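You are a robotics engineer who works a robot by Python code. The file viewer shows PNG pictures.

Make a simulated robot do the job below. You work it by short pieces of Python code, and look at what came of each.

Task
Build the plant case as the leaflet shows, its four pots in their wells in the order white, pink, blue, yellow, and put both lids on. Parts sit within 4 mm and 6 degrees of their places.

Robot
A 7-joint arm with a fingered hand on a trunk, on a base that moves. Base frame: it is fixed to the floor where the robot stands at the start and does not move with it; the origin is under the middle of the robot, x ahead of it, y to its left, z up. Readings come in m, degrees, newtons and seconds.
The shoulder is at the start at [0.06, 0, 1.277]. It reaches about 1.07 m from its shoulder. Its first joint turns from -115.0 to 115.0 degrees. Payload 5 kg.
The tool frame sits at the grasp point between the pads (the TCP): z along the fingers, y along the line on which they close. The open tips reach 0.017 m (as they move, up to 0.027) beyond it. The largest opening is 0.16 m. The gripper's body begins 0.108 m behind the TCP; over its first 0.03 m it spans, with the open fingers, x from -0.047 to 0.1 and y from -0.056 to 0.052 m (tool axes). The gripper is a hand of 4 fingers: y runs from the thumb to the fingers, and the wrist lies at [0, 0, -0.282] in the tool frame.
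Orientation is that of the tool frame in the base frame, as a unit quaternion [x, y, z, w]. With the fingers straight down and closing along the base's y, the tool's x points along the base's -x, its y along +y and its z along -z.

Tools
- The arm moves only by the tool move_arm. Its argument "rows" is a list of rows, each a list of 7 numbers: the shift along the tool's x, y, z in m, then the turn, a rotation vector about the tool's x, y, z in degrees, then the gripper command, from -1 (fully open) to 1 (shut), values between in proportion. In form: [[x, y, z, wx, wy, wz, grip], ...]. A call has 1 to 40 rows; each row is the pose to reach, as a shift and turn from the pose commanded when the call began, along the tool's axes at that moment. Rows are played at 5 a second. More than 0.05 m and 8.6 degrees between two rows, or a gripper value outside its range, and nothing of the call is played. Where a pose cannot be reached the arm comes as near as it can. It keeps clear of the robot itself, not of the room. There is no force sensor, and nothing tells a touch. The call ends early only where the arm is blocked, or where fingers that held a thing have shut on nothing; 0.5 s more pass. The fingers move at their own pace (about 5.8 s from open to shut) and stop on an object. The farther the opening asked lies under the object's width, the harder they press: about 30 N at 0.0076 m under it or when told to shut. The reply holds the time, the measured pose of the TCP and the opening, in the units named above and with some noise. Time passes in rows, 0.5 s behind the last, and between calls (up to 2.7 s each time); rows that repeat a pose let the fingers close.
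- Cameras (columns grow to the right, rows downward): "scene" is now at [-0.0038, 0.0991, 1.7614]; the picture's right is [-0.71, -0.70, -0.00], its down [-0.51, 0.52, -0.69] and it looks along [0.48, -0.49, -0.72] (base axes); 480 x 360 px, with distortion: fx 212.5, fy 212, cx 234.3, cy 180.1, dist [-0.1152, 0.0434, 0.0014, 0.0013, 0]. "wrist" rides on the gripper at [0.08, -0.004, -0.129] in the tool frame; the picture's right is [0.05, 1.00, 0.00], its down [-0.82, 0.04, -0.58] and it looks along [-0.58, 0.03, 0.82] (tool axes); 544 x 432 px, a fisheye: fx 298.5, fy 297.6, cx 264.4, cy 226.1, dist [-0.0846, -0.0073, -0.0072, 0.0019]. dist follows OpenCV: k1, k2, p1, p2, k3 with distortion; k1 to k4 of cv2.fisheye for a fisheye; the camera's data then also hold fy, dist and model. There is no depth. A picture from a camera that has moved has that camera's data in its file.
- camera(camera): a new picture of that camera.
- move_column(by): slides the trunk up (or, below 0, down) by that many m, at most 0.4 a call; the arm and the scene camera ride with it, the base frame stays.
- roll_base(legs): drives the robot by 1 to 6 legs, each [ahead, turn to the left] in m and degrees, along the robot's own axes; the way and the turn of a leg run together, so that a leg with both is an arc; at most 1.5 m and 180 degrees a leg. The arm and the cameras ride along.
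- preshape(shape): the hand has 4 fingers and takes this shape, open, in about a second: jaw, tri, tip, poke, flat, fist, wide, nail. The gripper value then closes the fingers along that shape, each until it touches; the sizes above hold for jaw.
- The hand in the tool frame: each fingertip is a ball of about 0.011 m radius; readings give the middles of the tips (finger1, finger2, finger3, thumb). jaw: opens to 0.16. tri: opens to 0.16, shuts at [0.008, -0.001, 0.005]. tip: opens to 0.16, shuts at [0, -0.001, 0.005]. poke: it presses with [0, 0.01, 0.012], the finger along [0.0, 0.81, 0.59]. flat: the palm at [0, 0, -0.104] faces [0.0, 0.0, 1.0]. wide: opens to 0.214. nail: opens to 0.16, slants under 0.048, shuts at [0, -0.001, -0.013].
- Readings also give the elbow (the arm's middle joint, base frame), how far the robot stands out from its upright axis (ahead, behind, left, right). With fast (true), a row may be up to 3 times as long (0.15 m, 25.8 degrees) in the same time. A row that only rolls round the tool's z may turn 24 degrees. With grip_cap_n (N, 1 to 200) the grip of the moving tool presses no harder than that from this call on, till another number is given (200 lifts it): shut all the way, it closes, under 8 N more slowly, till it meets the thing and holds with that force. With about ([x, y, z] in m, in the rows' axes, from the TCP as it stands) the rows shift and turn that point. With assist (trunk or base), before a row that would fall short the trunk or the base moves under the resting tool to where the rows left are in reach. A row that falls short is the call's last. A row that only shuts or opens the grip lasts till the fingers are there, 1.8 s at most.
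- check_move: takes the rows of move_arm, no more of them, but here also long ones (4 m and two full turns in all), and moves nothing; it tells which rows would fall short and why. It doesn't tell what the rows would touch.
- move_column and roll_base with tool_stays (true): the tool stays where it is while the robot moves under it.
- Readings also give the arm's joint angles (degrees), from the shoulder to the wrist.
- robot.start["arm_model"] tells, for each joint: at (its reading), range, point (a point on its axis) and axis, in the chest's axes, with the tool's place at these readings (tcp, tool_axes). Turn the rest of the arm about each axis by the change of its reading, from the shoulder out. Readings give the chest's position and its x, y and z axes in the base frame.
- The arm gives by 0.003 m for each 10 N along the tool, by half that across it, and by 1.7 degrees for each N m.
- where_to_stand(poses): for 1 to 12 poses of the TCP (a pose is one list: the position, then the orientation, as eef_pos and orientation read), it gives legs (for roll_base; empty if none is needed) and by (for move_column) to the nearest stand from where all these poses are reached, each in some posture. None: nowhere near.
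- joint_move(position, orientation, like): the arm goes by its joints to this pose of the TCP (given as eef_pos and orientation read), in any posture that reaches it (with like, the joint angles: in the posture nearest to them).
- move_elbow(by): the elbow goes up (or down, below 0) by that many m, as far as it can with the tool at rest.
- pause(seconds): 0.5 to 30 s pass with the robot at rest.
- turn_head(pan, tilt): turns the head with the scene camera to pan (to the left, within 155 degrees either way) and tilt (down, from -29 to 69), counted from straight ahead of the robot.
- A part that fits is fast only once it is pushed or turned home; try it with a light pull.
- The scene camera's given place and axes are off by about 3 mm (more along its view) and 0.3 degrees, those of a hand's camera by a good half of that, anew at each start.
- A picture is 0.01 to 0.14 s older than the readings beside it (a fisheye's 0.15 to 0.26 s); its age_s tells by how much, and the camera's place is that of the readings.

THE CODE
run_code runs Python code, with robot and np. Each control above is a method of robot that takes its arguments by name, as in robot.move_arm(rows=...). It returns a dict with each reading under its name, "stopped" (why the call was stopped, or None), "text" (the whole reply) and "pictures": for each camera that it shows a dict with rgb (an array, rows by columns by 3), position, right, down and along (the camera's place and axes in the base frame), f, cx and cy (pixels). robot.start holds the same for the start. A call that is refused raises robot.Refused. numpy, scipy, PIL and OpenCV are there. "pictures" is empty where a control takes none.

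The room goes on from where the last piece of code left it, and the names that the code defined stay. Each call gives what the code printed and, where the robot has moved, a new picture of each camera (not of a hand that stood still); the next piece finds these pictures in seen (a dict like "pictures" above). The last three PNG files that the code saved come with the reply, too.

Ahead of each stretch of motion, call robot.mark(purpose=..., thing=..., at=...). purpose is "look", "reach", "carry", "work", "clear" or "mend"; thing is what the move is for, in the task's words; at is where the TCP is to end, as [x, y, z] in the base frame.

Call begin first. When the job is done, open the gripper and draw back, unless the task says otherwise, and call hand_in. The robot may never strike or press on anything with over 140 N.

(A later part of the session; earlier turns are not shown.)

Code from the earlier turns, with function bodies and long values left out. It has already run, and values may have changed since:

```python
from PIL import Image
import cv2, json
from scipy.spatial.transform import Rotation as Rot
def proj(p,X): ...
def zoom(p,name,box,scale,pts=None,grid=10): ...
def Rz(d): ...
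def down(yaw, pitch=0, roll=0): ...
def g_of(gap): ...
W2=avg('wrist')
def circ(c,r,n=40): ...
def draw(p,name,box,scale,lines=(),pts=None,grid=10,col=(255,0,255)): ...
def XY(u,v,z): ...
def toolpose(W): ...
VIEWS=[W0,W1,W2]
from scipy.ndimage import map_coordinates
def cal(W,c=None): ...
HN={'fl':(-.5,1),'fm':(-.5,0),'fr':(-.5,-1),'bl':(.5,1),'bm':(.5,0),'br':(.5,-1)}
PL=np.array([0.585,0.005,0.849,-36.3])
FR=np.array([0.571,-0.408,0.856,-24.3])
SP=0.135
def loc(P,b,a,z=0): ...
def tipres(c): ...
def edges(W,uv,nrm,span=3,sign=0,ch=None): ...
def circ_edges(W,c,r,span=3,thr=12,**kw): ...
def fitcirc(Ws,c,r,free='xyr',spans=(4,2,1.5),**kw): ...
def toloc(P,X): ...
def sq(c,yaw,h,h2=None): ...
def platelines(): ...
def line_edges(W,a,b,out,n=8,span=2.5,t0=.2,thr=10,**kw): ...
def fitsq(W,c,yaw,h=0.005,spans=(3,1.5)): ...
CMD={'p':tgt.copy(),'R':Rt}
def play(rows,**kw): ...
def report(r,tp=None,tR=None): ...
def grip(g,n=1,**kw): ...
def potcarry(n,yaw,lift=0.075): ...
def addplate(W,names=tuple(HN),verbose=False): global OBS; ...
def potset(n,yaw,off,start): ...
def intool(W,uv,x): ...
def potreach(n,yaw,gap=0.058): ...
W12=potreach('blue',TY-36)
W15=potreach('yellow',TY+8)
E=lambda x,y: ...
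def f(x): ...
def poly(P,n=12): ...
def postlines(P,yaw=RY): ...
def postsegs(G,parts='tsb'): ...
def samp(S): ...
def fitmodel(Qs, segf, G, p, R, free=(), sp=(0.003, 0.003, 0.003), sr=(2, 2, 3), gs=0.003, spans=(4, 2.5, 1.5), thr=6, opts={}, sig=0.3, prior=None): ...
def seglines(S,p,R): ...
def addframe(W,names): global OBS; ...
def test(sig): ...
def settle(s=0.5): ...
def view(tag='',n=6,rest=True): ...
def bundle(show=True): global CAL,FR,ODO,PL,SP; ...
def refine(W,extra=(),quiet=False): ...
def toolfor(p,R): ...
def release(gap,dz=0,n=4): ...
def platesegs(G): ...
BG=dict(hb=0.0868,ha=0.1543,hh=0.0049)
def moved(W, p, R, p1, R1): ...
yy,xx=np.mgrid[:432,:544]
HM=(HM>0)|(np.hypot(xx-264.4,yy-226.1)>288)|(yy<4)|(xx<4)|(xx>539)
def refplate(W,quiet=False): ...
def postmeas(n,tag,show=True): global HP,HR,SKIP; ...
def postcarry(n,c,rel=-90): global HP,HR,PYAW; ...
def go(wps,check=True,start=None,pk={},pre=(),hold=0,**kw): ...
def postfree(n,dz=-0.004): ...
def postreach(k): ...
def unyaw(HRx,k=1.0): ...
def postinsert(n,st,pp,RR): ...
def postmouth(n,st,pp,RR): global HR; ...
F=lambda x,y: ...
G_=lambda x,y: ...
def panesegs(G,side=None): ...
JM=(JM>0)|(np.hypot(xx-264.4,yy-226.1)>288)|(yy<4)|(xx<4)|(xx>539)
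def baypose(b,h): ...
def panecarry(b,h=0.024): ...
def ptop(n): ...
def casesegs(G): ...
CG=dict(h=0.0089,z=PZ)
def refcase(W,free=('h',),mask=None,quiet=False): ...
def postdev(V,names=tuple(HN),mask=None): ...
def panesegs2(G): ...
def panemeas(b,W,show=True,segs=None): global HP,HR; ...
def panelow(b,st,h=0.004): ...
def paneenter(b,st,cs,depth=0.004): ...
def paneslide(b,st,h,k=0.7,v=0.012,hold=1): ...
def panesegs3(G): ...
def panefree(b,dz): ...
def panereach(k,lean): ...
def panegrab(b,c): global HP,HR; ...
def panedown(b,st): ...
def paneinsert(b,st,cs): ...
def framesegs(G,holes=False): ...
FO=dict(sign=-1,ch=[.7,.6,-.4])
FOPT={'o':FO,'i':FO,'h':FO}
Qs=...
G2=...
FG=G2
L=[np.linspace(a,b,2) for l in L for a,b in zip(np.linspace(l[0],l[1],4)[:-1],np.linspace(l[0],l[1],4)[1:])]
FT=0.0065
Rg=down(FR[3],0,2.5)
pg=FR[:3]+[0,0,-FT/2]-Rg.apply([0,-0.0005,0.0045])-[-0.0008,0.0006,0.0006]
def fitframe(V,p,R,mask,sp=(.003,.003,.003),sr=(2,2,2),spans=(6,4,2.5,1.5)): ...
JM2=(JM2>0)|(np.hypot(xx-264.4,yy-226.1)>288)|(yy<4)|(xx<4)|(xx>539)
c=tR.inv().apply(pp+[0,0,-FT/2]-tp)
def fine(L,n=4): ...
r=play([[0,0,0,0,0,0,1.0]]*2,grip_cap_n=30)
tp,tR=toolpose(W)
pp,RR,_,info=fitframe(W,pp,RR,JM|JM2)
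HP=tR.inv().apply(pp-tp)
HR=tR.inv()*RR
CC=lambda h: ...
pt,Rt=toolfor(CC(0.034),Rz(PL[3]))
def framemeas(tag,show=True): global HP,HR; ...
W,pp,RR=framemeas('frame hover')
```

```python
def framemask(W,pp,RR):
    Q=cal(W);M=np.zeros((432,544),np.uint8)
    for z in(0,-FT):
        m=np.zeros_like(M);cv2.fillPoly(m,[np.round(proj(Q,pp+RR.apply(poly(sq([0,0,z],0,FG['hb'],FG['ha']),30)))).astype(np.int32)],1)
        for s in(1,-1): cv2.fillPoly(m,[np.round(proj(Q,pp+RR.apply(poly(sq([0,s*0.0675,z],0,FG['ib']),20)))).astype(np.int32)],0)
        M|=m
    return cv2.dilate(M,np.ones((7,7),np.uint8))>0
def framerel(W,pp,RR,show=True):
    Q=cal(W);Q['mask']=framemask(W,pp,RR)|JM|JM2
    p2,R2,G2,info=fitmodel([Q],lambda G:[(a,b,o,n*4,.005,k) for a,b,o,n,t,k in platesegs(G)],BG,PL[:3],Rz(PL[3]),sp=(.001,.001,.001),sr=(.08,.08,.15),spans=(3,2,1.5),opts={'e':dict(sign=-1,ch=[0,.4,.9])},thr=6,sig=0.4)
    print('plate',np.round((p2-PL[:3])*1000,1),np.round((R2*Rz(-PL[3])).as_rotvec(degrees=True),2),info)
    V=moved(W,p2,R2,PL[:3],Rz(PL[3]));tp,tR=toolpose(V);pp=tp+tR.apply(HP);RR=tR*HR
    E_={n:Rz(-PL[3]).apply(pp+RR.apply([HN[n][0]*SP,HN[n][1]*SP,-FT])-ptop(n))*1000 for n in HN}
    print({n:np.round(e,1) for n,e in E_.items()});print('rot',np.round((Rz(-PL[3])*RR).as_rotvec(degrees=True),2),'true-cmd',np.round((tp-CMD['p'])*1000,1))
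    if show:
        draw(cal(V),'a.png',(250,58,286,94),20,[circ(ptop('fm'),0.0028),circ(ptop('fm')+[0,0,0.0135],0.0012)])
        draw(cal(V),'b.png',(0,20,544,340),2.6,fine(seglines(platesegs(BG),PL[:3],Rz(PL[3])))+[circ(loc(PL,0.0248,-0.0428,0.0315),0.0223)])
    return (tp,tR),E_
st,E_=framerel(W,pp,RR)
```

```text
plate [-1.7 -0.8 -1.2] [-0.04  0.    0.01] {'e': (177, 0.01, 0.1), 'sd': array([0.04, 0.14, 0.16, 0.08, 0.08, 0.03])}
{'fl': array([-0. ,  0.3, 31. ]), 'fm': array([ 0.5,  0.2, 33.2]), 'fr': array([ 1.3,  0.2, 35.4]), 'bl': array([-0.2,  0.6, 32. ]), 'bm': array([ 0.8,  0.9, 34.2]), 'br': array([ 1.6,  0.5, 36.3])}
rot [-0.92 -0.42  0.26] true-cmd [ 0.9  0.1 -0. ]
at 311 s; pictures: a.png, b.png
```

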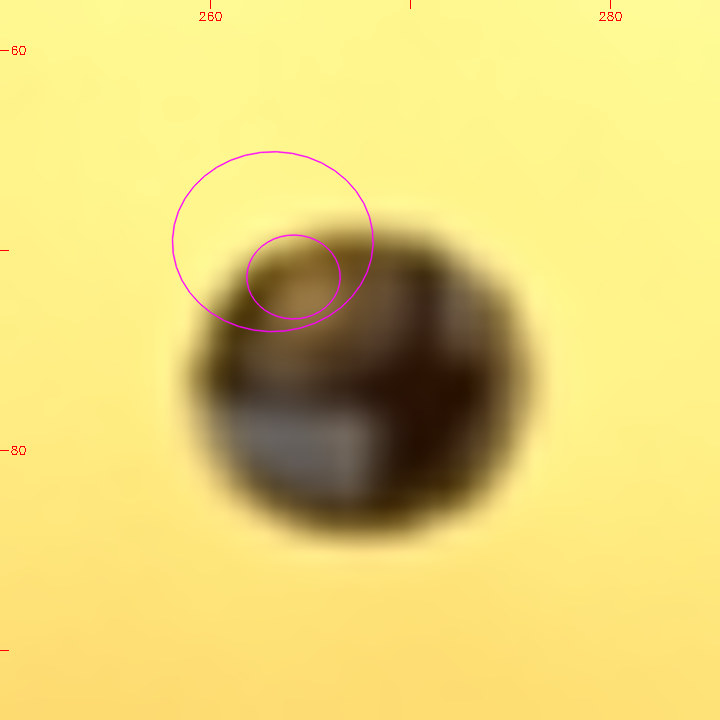

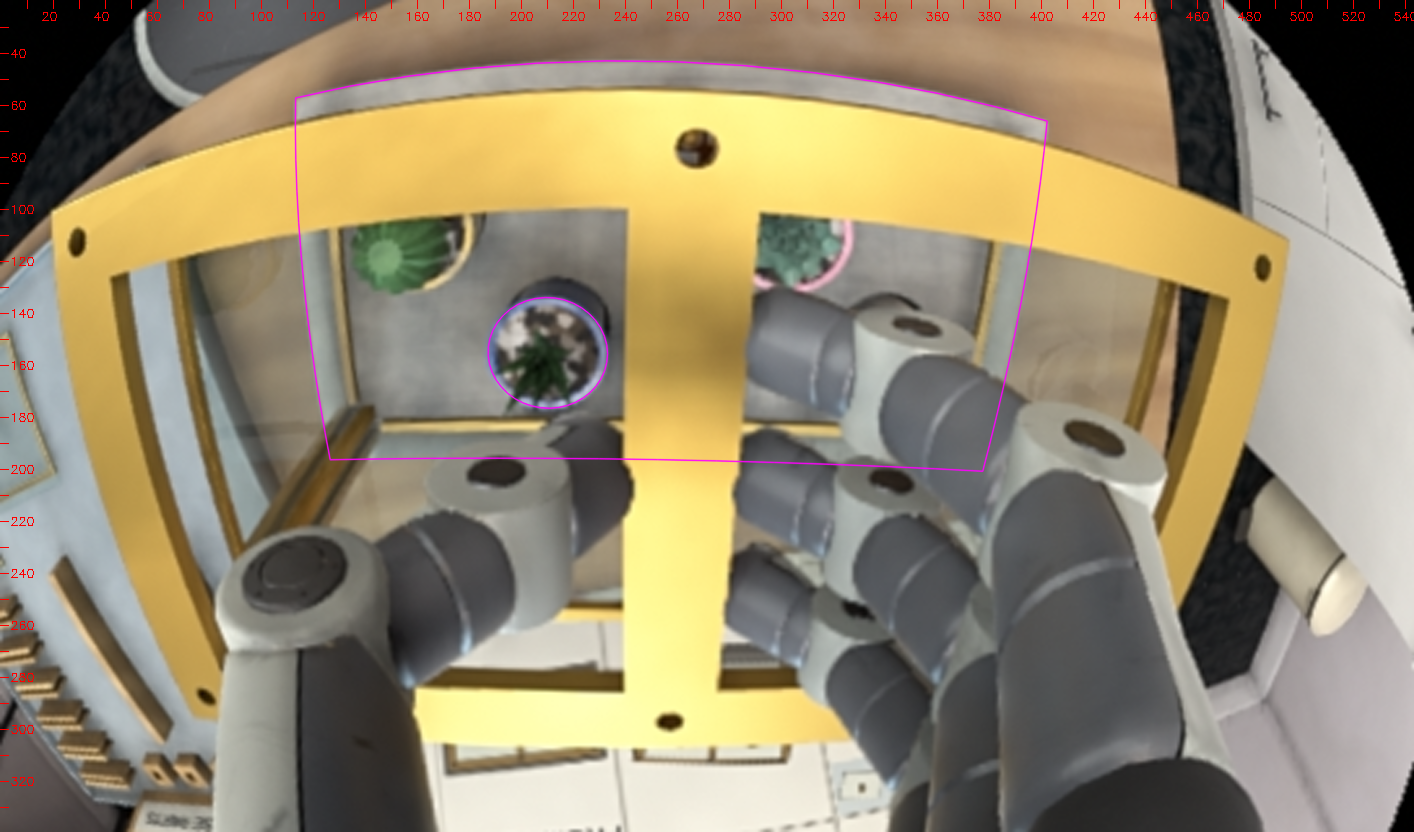

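```python
pt,Rt=toolfor(CC(0.0165),Rz(PL[3]));k=0.85
Rt=st[1]*Rot.from_rotvec((st[1].inv()*Rt).as_rotvec()*k);pt[:2]=st[0][:2]+0.7*(pt[:2]-st[0][:2])
go([dict(p=pt+[0,0,0.009],R=Rt,v=0.006,b=0.003),dict(p=pt,v=0.005)],start=st,hold=3)
st,E_=framerel(*framemeas('frame low'))
```

```text
t 312.7 tcp [0.5837 0.0077 0.9945] gap 0.0195 cam-cmd [-1.   0.7 -1.5] eef-cmd [-0.  -1.4 -1.8] deg [0.01 0.13 0.06] J [-30.  51.  45.  98. -59.  56. -18.] chest z 1.2781 
HP [-1.  -1.   1.4] {'h': (48, 0.35, 0.36), 'i': (55, 0.46, 0.47), 'o': (74, 0.36, 0.39), 'sd': array([0.03, 0.05, 0.05, 0.04, 0.04, 0.02])}
plate [-1.  -0.1 -1.2] [-0.06 -0.01  0.11] {'e': (180, -0.0, 0.11), 'sd': array([0.04, 0.14, 0.15, 0.08, 0.08, 0.03])}
{'fl': array([-0.7,  0.3, 15.6]), 'fm': array([-0.8,  0.1, 16.2]), 'fr': array([-0.7,  0.2, 16.7]), 'bl': array([-0.8, -0.1, 15.7]), 'bm': array([-0.5,  0.2, 16.2]), 'br': array([-0.4, -0.3, 16.7])}
rot [-0.22 -0.02 -0.02] true-cmd [-0.   0.6 -0.3]
at 313 s; pictures: scene, wrist, a.png, b.png
```

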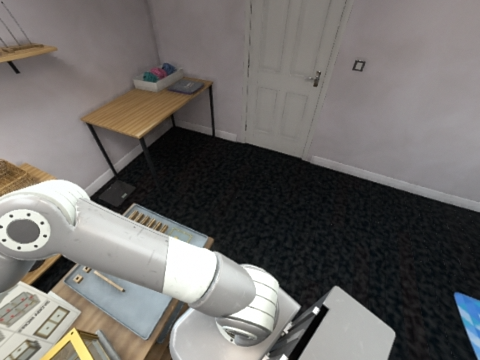

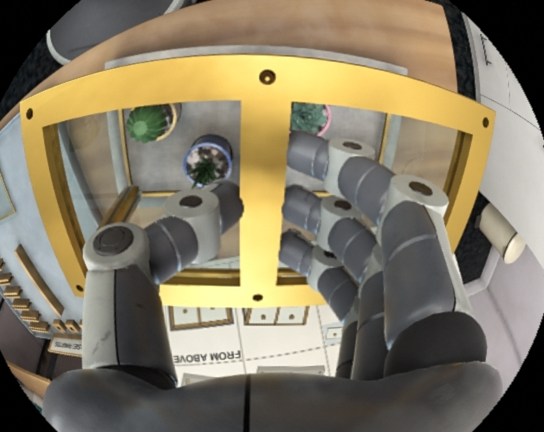

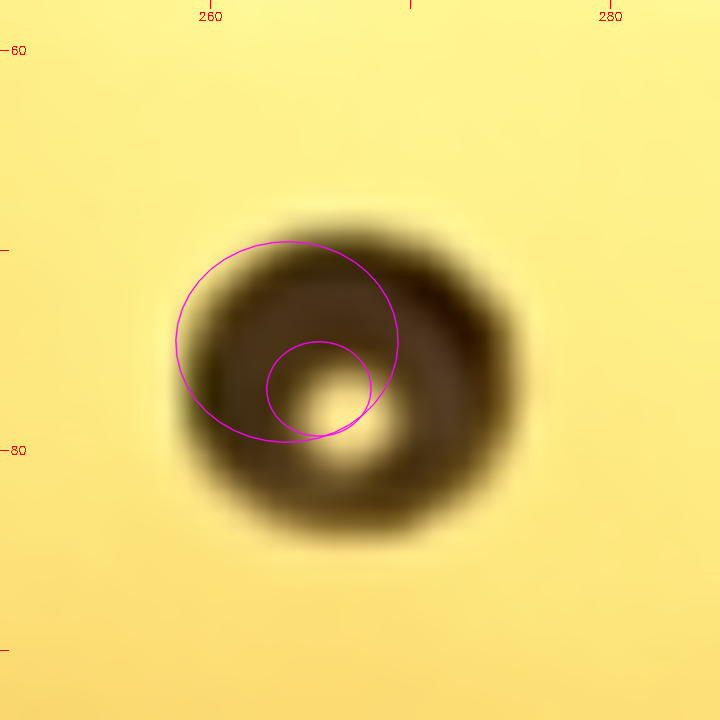

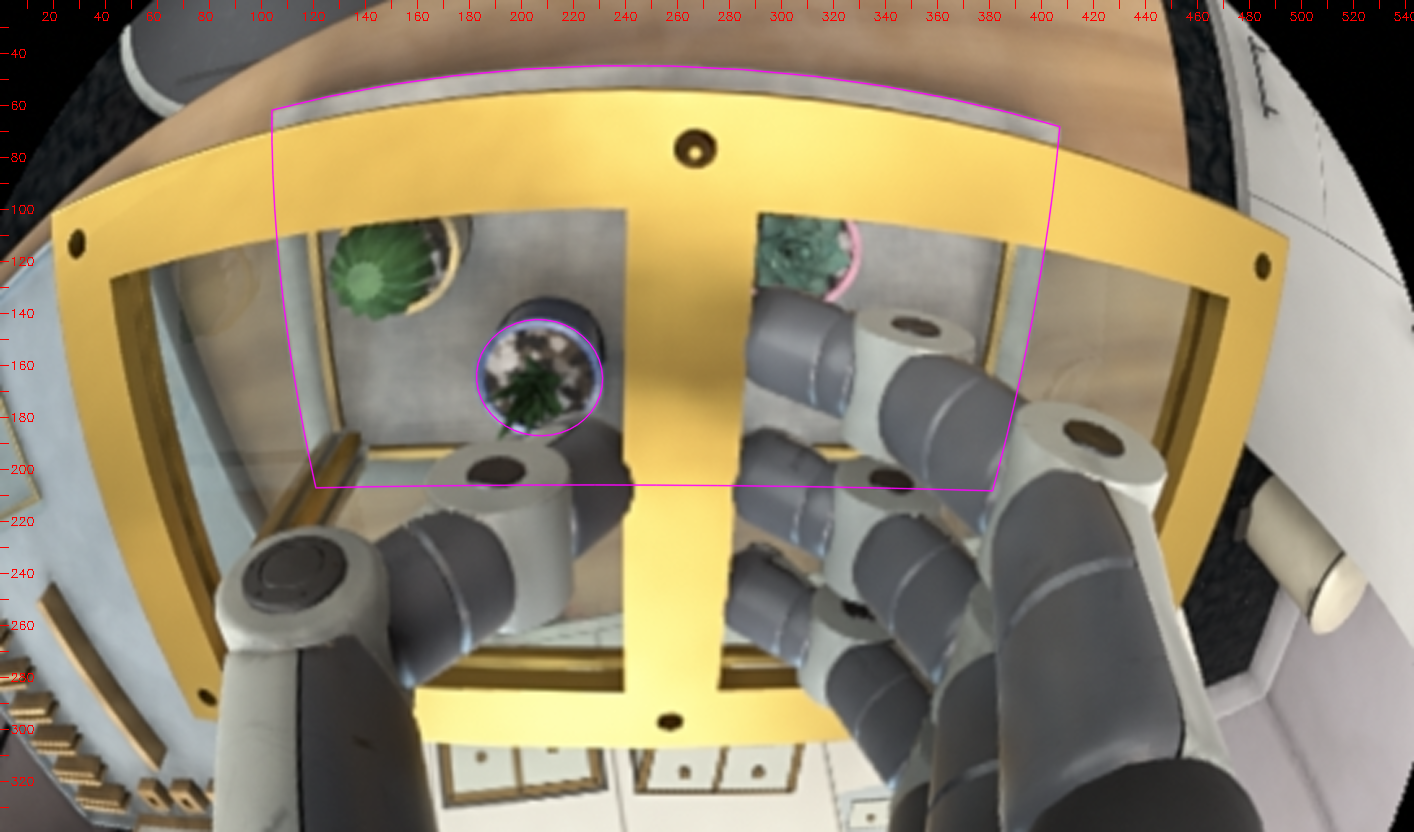

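```python
d=Rz(PL[3]).apply([0.0009,0.0002,0]);ZN=CMD['p'][2]-0.0162
go([dict(p=CMD['p']+d-[0,0,0.0005],v=0.002,b=0.0004),dict(p=CMD['p']+d-[0,0,0.012],v=0.0025)],hold=2)
st,E_=framerel(*framemeas('frame on pins'))
```

```text
t 314.4 tcp [0.5851 0.0077 0.9838] gap 0.0195 cam-cmd [-0.4  1.1 -0.1] eef-cmd [ 0.3 -0.3 -0.9] deg [0.03 0.22 0.1 ] J [-30.  52.  44.  97. -60.  55. -17.] chest z 1.2781 
HP [-1.  -1.1  1.5] {'h': (47, 0.31, 0.36), 'i': (54, 0.5, 0.5), 'o': (73, 0.26, 0.32), 'sd': array([0.03, 0.05, 0.05, 0.04, 0.04, 0.02])}
plate [-0.7 -0.1  0.7] [-0.06 -0.    0.11] {'e': (182, -0.0, 0.1), 'sd': array([0.04, 0.13, 0.14, 0.07, 0.07, 0.03])}
{'fl': array([0.3, 1. , 3. ]), 'fm': array([0.1, 0.9, 3.6]), 'fr': array([0. , 1. , 4.1]), 'bl': array([0.2, 0.5, 3.1]), 'bm': array([0.4, 0.8, 3.7]), 'br': array([0.3, 0.4, 4.2])}
rot [-0.24 -0.04 -0.08] true-cmd [ 0.3  1.1 -0.7]
at 314 s; pictures: scene, wrist, a.png, b.png
```

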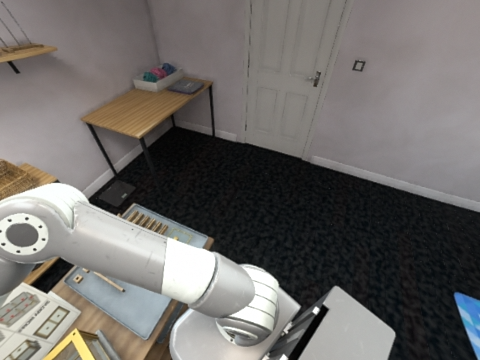

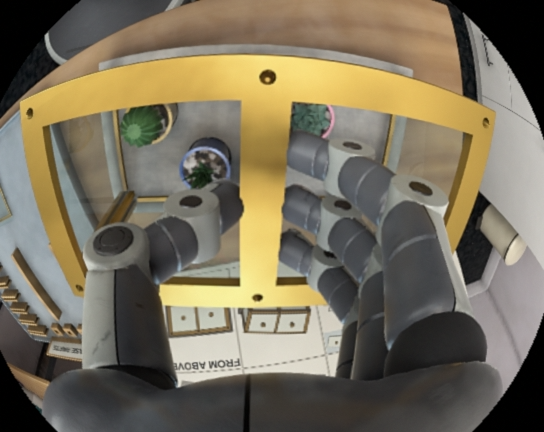

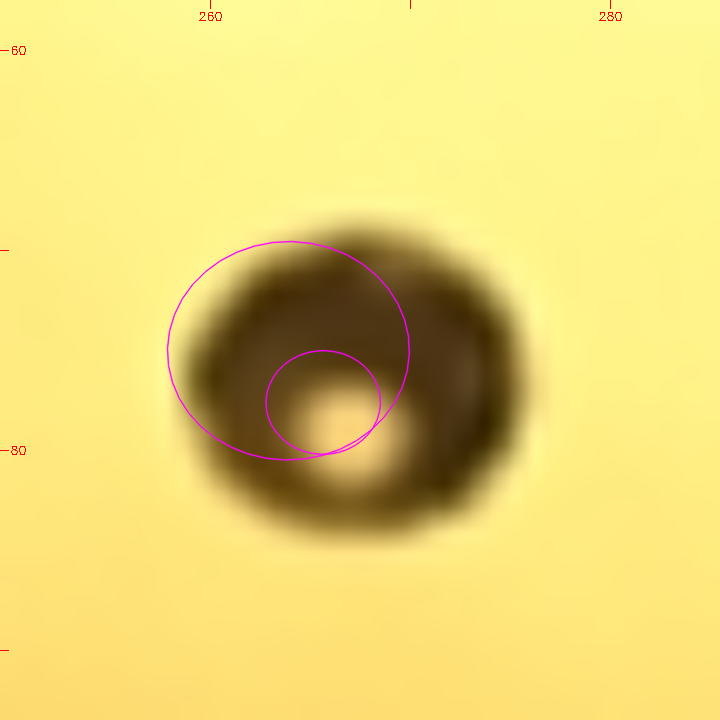

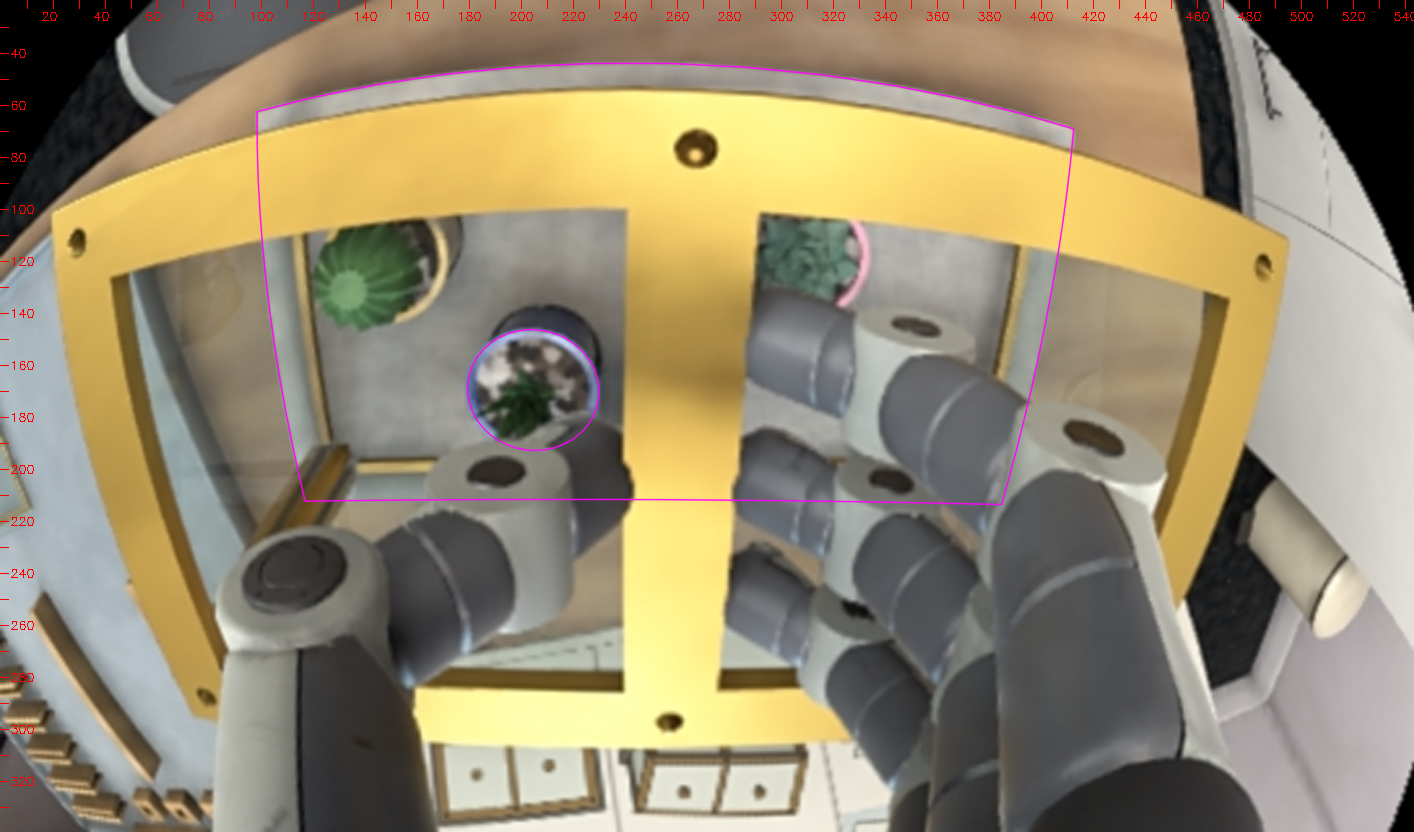

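```python
robot.mark(purpose='work',thing='top frame',at=[CMD['p'][0],CMD['p'][1],ZN])
go([dict(p=np.r_[CMD['p'][:2],ZN-0.0075],v=0.004)],hold=2)
st,E_=framerel(*framemeas('frame pressed'),show=False);z0=st[0][2]
if max(e[2] for e in E_.values())<1.5:
    go([dict(p=np.r_[CMD['p'][:2],ZN+0.0045],v=0.006)],hold=3)
    st,E_=framerel(*framemeas('frame pulled'));print('rise',(st[0][2]-z0)*1000)
```

```text
t 315.5 tcp [0.5855 0.0068 0.9799] gap 0.0199 cam-cmd [-0.   0.1  7.6] eef-cmd [-0.9  0.2  6.9] deg [ 0.08 -0.15  0.05] J [-30.  52.  44.  97. -60.  54. -17.] chest z 1.2786 
HP [-1.  -1.   0.5] {'h': (40, 0.47, 0.47), 'i': (55, 0.53, 0.53), 'o': (72, 0.3, 0.32), 'sd': array([0.03, 0.05, 0.05, 0.04, 0.04, 0.02])}
plate [-0.2 -1.4 -1. ] [-0.06 -0.02  0.04] {'e': (179, 0.0, 0.1), 'sd': array([0.04, 0.14, 0.14, 0.08, 0.07, 0.03])}
{'fl': array([0. , 1.2, 2.3]), 'fm': array([-0.2,  1.1,  2.3]), 'fr': array([-0.3,  1.1,  2.3]), 'bl': array([-0.1,  0.7,  2.3]), 'bm': array([0.1, 1. , 2.3]), 'br': array([0. , 0.6, 2.3])}
rot [-0.01 -0.01 -0.08] true-cmd [0.2 1.4 8.7]
at 316 s; pictures: scene, wrist
```

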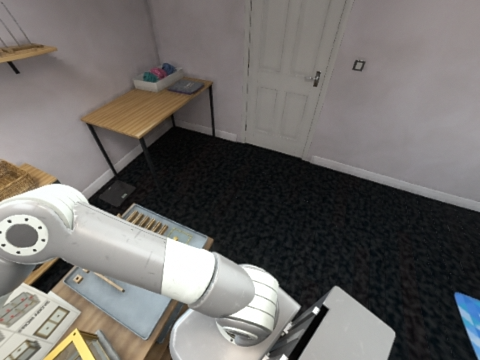

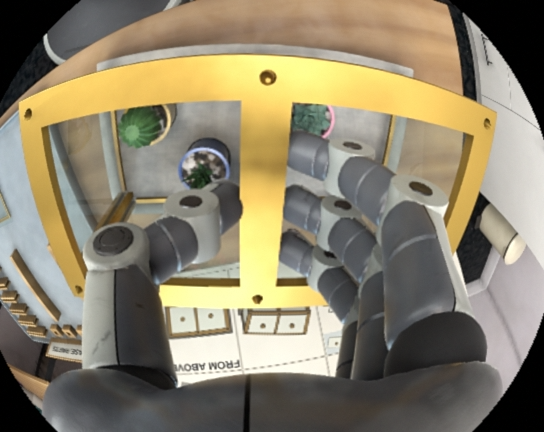

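```python
Wp=VIEWS[-1];tp,tR=toolpose(Wp);pp=tp+tR.apply(HP);RR=tR*HR;Q=cal(Wp)
def pinmosaic(W,pp,RR,name,names=('fr','fl','br','bm')):
    Q=cal(W);ims=[]
    for n in names:
        c=pp+RR.apply([HN[n][0]*SP,HN[n][1]*SP,0]);u,v=np.round(proj(Q,c)[0]).astype(int)
        draw(Q,'t.png',(u-12,v-12,u+12,v+12),14,[],[c+[0,0,z] for z in(0,0.002,0.004,0.006,0.008)],grid=0);ims.append(np.array(Image.open('t.png')))
    import os;os.remove('t.png');Image.fromarray(np.hstack(ims)).save(name)
pinmosaic(Wp,pp,RR,'a.png')
Wa=[W for W in VIEWS if W.get('tag')=='at frame'][0];pa,Ra,_,_=fitframe(Wa,FR[:3],Rz(FR[3]),JM2,sp=(.001,)*3,sr=(.15,)*3,spans=(4,2.5,1.5));Qa=cal(Wa)
zs=np.arange(0.003,-0.016,-0.0005)
for nm,(Qx,px,Rx) in dict(tray=(Qa,pa,Ra),case=(Q,pp,RR)).items():
  for lab,pts in [('back',[(0.0565,a) for a in np.linspace(-0.045,-0.02,12)]),('right',[(b,-0.124) for b in np.linspace(-0.04,0.0,12)])]:
    pr=[]
    for z in zs:
        uv=proj(Qx,px+Rx.apply([[b,a,z] for b,a in pts]));pr.append([map_coordinates(Qx['rgbf'][...,c],[uv[:,1],uv[:,0]],order=1).mean() for c in range(3)])
    pr=np.array(pr);print(nm,lab);print(' '.join('%.1f:%d/%d'%(z*1000,p[0],p[2]) for z,p in zip(zs,pr)))
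zoom(Wp,'b.png',(10,90,130,310),5);zoom(Wp,'c.png',(150,260,350,320),7)
```

```text
tray back
3.0:254/212 2.5:254/213 2.0:254/214 1.5:254/214 1.0:248/208 0.5:222/179 0.0:176/129 -0.5:131/80 -1.0:100/46 -1.5:88/31 -2.0:85/26 -2.5:87/27 -3.0:88/27 -3.5:88/27 -4.0:88/28 -4.5:88/28 -5.0:87/28 -5.5:86/29 -6.0:85/31 -6.5:84/36 -7.0:86/45 -7.5:89/58 -8.0:95/73 -8.5:101/89 -9.0:107/103 -9.5:109/111 -10.0:107/114 -10.5:105/114 -11.0:102/112 -11.5:100/110 -12.0:98/108 -12.5:97/107 -13.0:95/106 -13.5:94/105 -14.0:93/104 -14.5:92/103 -15.0:91/102 -15.5:89/101
tray right
3.0:155/63 2.5:155/64 2.0:155/66 1.5:153/66 1.0:148/65 0.5:139/60 0.0:123/49 -0.5:108/39 -1.0:99/34 -1.5:95/33 -2.0:93/34 -2.5:93/35 -3.0:93/36 -3.5:93/36 -4.0:93/36 -4.5:92/37 -5.0:92/38 -5.5:91/39 -6.0:90/42 -6.5:89/45 -7.0:88/51 -7.5:86/58 -8.0:84/65 -8.5:82/71 -9.0:80/77 -9.5:78/80 -10.0:77/83 -10.5:76/84 -11.0:75/85 -11.5:75/85 -12.0:75/86 -12.5:75/86 -13.0:75/86 -13.5:75/86 -14.0:75/86 -14.5:75/86 -15.0:75/86 -15.5:75/86
case back
3.0:254/162 2.5:254/164 2.0:253/166 1.5:251/166 1.0:238/156 0.5:209/129 0.0:168/92 -0.5:132/59 -1.0:106/35 -1.5:96/28 -2.0:94/27 -2.5:95/29 -3.0:97/30 -3.5:97/31 -4.0:97/31 -4.5:96/31 -5.0:95/31 -5.5:93/32 -6.0:93/36 -6.5:95/44 -7.0:104/61 -7.5:118/84 -8.0:138/113 -8.5:158/140 -9.0:169/157 -9.5:173/165 -10.0:172/166 -10.5:171/166 -11.0:169/164 -11.5:168/164 -12.0:168/163 -12.5:168/163 -13.0:167/161 -13.5:164/159 -14.0:161/155 -14.5:157/151 -15.0:154/147 -15.5:150/142
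case right
3.0:182/74 2.5:182/76 2.0:181/77 1.5:176/76 1.0:165/70 0.5:145/56 0.0:126/42 -0.5:113/35 -1.0:105/31 -1.5:103/32 -2.0:103/33 -2.5:103/34 -3.0:103/35 -3.5:102/35 -4.0:102/36 -4.5:101/37 -5.0:100/38 -5.5:98/42 -6.0:98/49 -6.5:102/63 -7.0:111/83 -7.5:125/107 -8.0:137/130 -8.5:145/146 -9.0:146/152 -9.5:145/156 -10.0:143/157 -10.5:142/157 -11.0:142/156 -11.5:140/155 -12.0:138/152 -12.5:136/150 -13.0:133/146 -13.5:130/142 -14.0:128/139 -14.5:125/136 -15.0:123/132 -15.5:120/128
at 316 s; pictures: a.png, b.png, c.png
```

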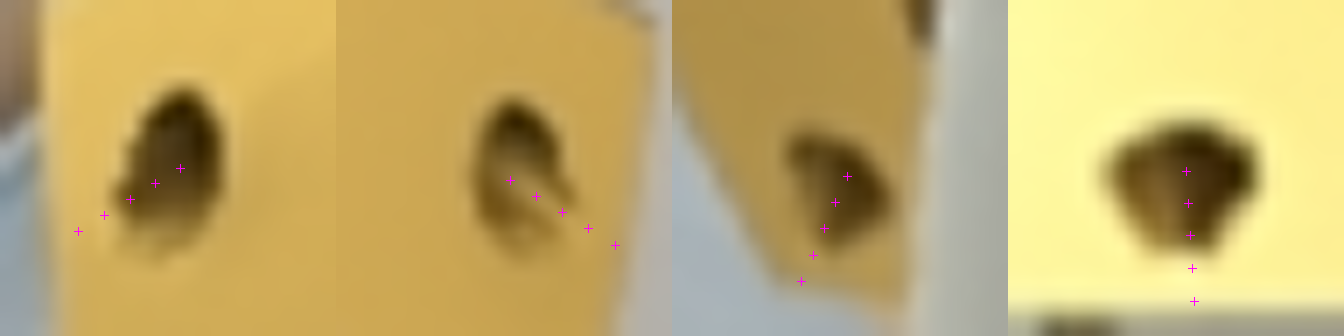

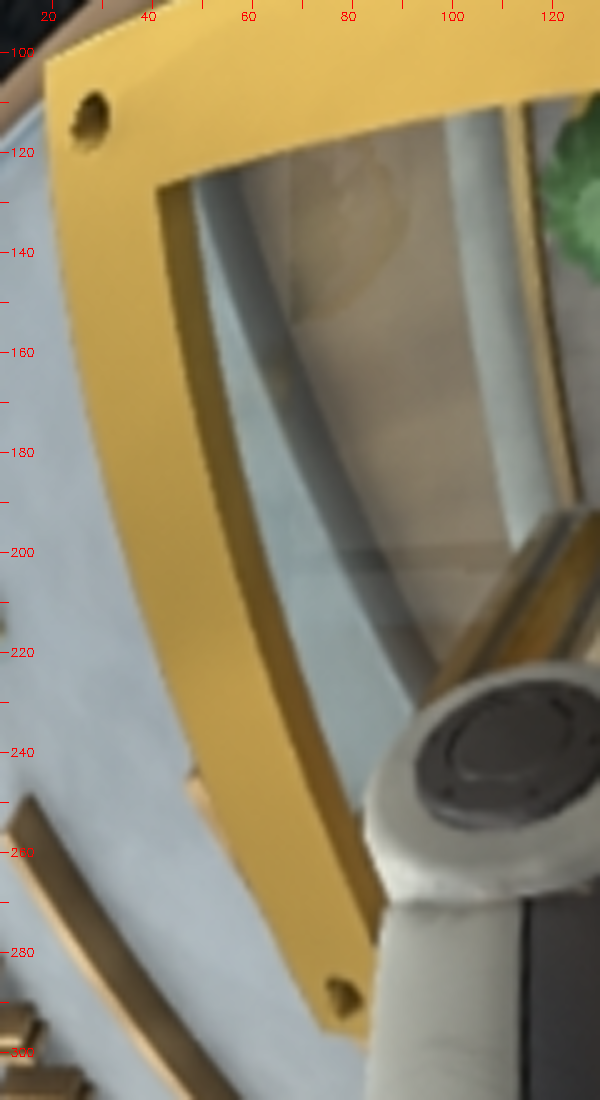

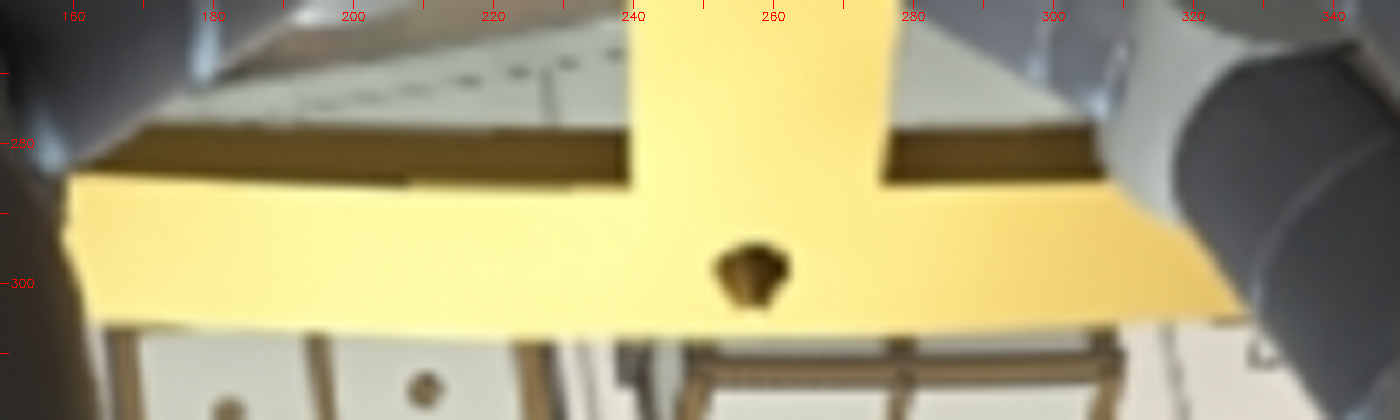

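```python
p=CMD['p'].copy();p[2]=ZN+0.0050
robot.mark(purpose='work',thing='top frame',at=list(map(float,p)))
go([dict(p=p,R=CMD['R'],g=1.0,v=0.03)],hold=3)
st,E_=framerel(*framemeas('frame pulled'))
```

```text
t 316.6 tcp [0.5858 0.0066 0.9846] gap 0.0194 cam-cmd [ 0.3 -0.1 -0.1] eef-cmd [ 0.4 -0.9  0.5] deg [-0.03  0.05  0.01] J [-30.  52.  45.  97. -60.  56. -17.] chest z 1.2777 
HP [-1.  -1.1  1.4] {'h': (47, 0.33, 0.33), 'i': (54, 0.5, 0.5), 'o': (75, 0.3, 0.32), 'sd': array([0.03, 0.05, 0.05, 0.03, 0.04, 0.02])}
plate [ 0.5 -0.7 -0.9] [-0.06 -0.03  0.01] {'e': (181, -0.01, 0.1), 'sd': array([0.04, 0.14, 0.14, 0.08, 0.07, 0.03])}
{'fl': array([0.5, 0.3, 5.3]), 'fm': array([0.1, 0.2, 5.6]), 'fr': array([-0.1,  0.3,  6. ]), 'bl': array([ 0.4, -0.3,  6.1]), 'bm': array([0.4, 0. , 6.4]), 'br': array([ 0.2, -0.5,  6.8])}
rot [-0.15 -0.33 -0.14] true-cmd [-0.1  0.5  0.8]
at 317 s; pictures: scene, wrist, a.png, b.png
```

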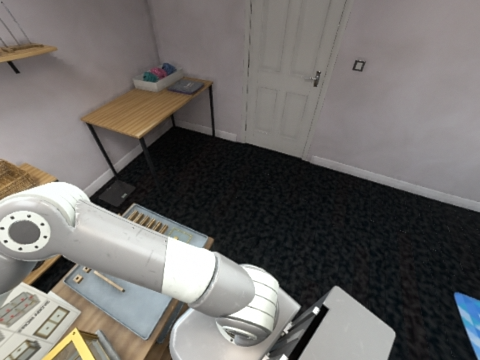

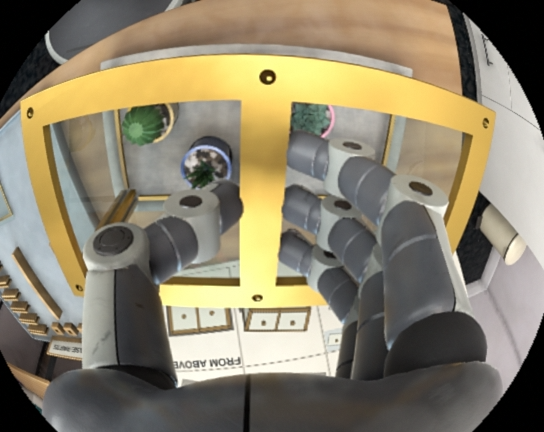

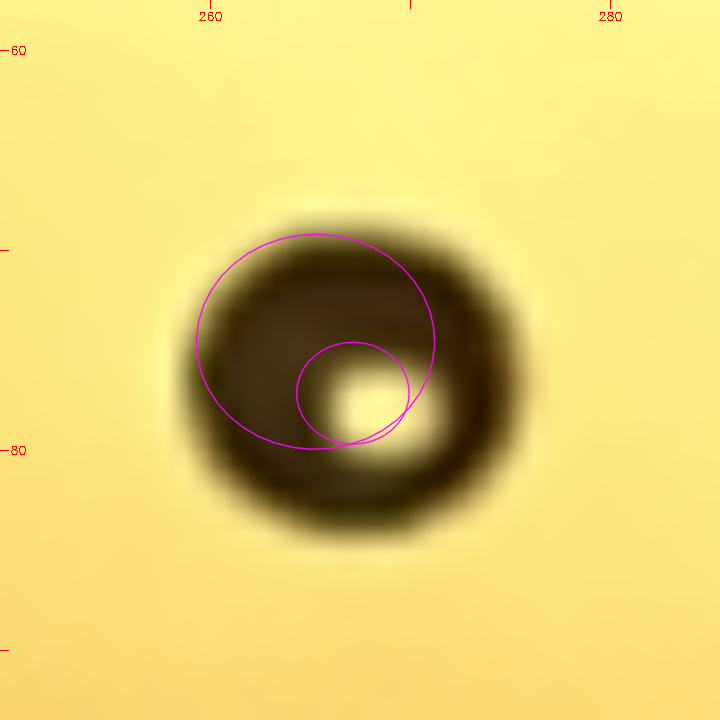

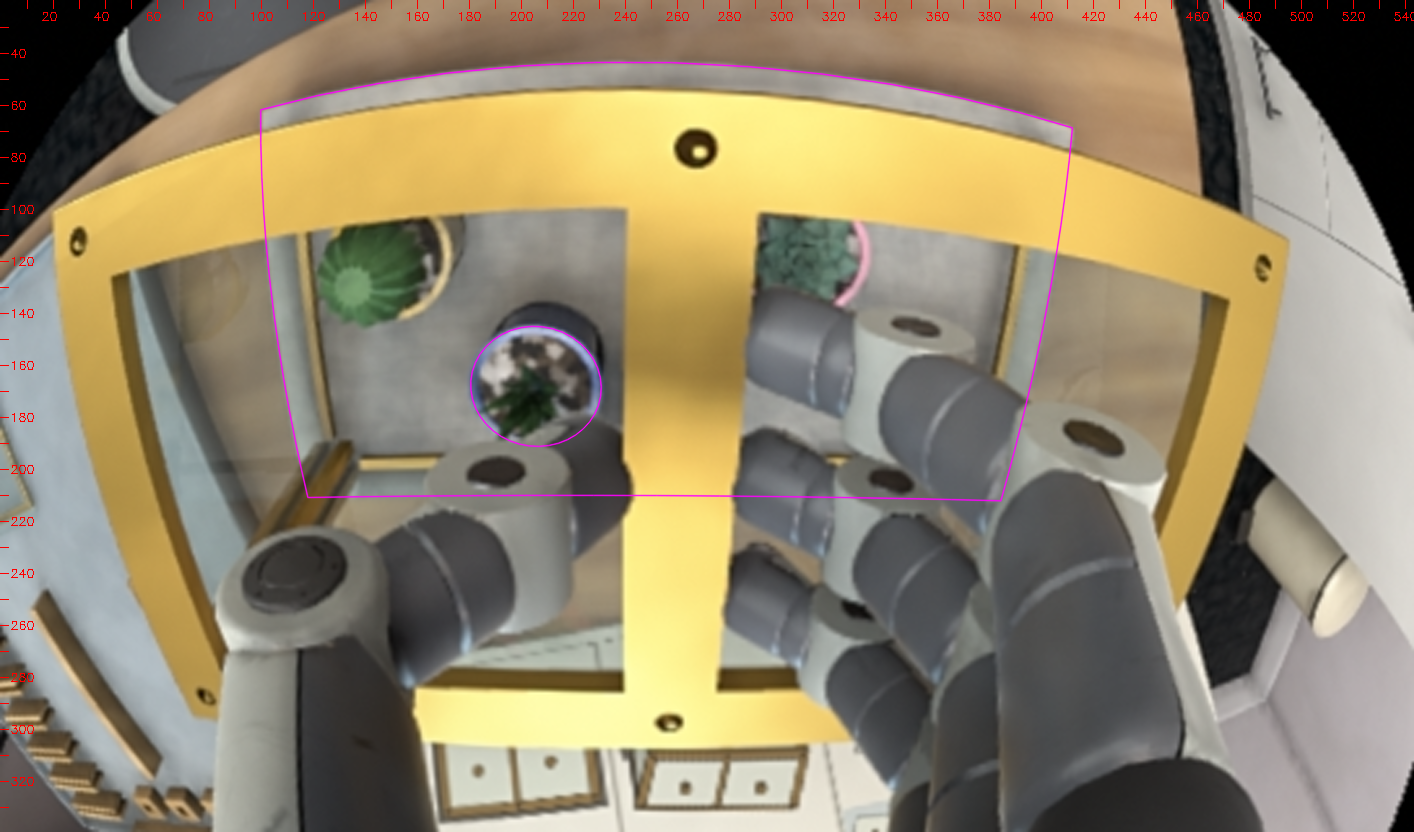

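```python
print(FG)
for i in [25,26,27,32,33,34,39,40,41,42,72,73,74,75,76,116,117,118,119]:
    W=VIEWS[i];tp,tR=toolpose(W);print(i,W['tag'],'cmd z %.4f true %.4f d %.1f'%(W['cmd'][0][2],tp[2],(tp[2]-W['cmd'][0][2])*1000),W['r']['finger_gap'])
import os
print(sorted([f for f in os.listdir('.') if f.endswith('.png')]))
Image.fromarray(np.hstack([VIEWS[i]['rgb'] for i in (0,1,2)])).save('a.png')
Image.fromarray(np.hstack([VIEWS[i]['rgb'] for i in (115,117,118)])).save('b.png')
Image.fromarray(np.hstack([VIEWS[i]['rgb'] for i in (68,94,87)])).save('c.png')
```

```text
{'hb': np.float64(0.07833110746324463), 'ha': np.float64(0.1454815678354392), 'ib': np.float64(0.05624971173659514), 'ia': np.float64(0.12379296073732977), 'm': np.float64(0.011188297547307494), 'r': np.float64(0.003244982000637684)}
25 post1 half cmd z 0.9717 true 0.9706 d -1.2 0.015
26 post1 pressed cmd z 0.9578 true 0.9627 d 5.0 0.0151
27 post1 pulled cmd z 0.9663 true 0.9640 d -2.3 0.015
32 half cmd z 0.9702 true 0.9707 d 0.5 0.0133
33 pressed cmd z 0.9538 true 0.9610 d 7.2 0.0142
34 pulled cmd z 0.9623 true 0.9633 d 1.0 0.0139
39 half cmd z 0.9707 true 0.9714 d 0.7 0.0132
40 pressed cmd z 0.9537 true 0.9638 d 10.1 0.014
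41 pulled cmd z 0.9622 true 0.9648 d 2.6 0.0136
42 pulled cmd z 0.9667 true 0.9661 d -0.5 0.0133
72 down BL cmd z 0.9637 true 0.9671 d 3.4 0.0011
73 pull BL cmd z 0.9702 true 0.9683 d -2.0 0.001
74 pull BL cmd z 0.9727 true 0.9716 d -1.1 0.001
75 press BL cmd z 0.9597 true 0.9682 d 8.5 0.0013
76 pull BL cmd z 0.9717 true 0.9702 d -1.5 0.0008
116 frame low cmd z 0.9959 true 0.9945 d -1.5 0.0195
117 frame on pins cmd z 0.9839 true 0.9838 d -0.1 0.0195
118 frame pressed cmd z 0.9722 true 0.9799 d 7.6 0.0199
119 frame pulled cmd z 0.9847 true 0.9846 d -0.1 0.0194
['a.png', 'b.png', 'c.png']
at 317 s; pictures: a.png, b.png, c.png
```

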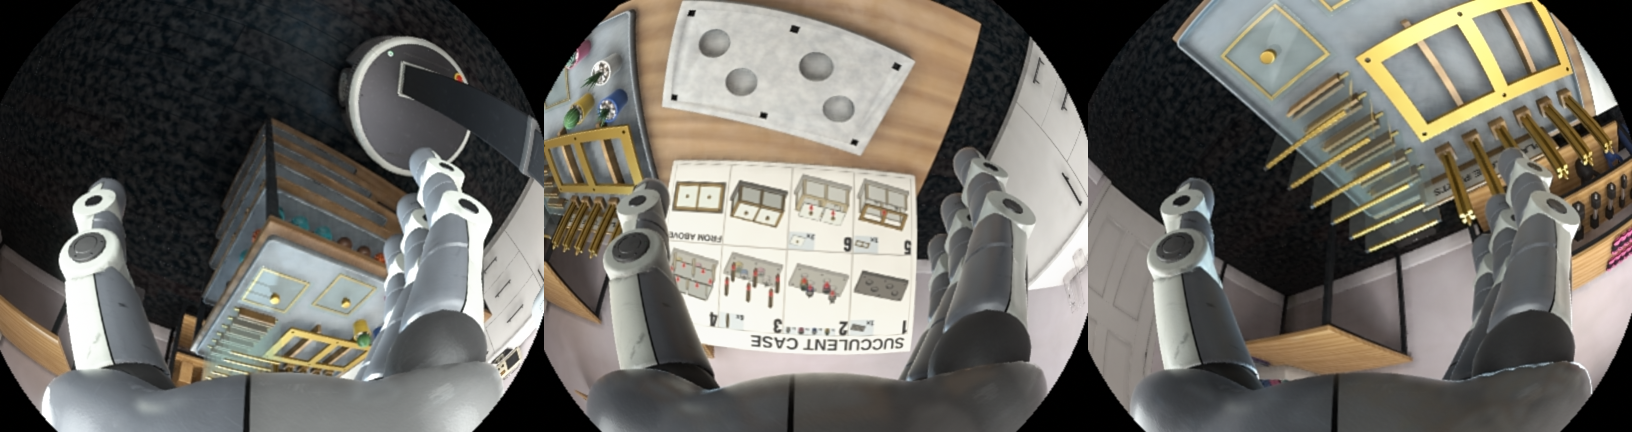

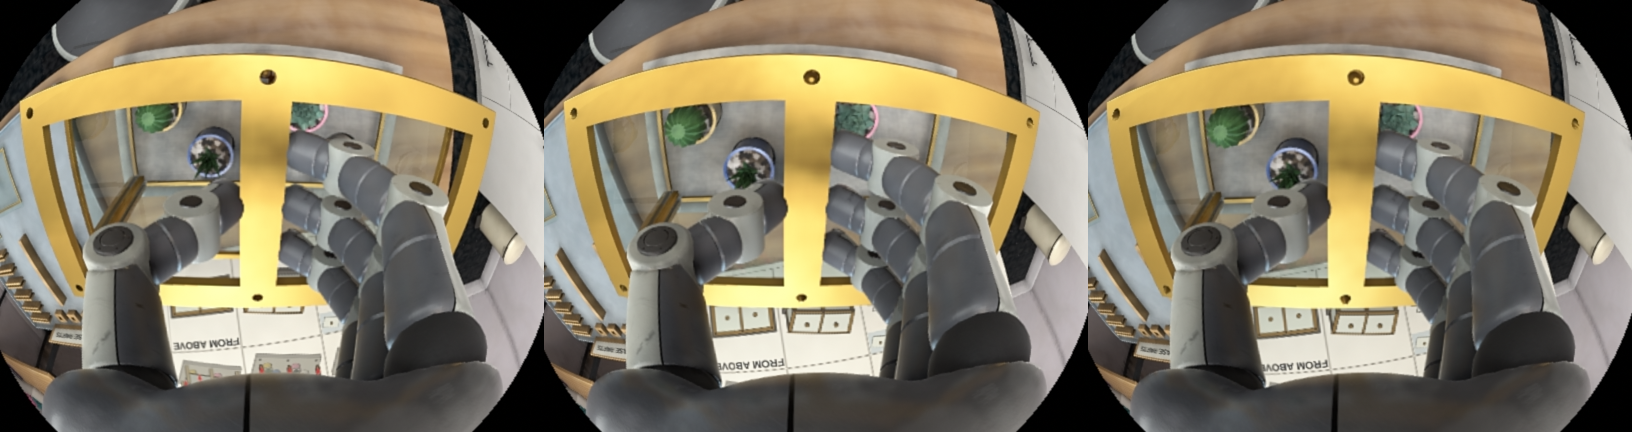

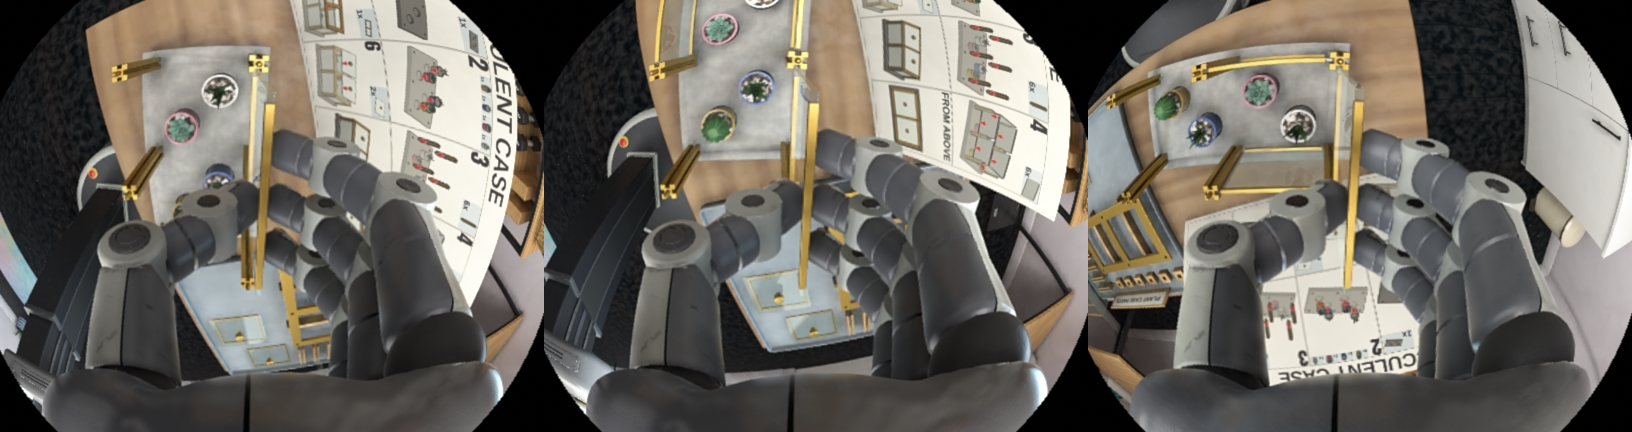

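```python
rows=[]
for i in (117,118,119):
    W=VIEWS[i];tp,tR=toolpose(W);pp=tp+tR.apply(HP);RR=tR*HR;t=[]
    for n in ['fr','fm','fl','br','bm']:
        u,v=proj(cal(W),pp+RR.apply([HN[n][0]*SP,HN[n][1]*SP,0]))[0].round().astype(int)
        t.append(cv2.resize(W['rgb'][v-14:v+14,u-14:u+14],None,fx=10,fy=10,interpolation=cv2.INTER_CUBIC))
    rows.append(np.hstack(t))
Image.fromarray(np.vstack(rows)).save('a.png')
W=VIEWS[19];zoom(W,'b.png',(150,20,400,300),4)
zoom(VIEWS[113],'c.png',(0,100,544,400),3)
```

```text
at 317 s; pictures: a.png, b.png, c.png
```

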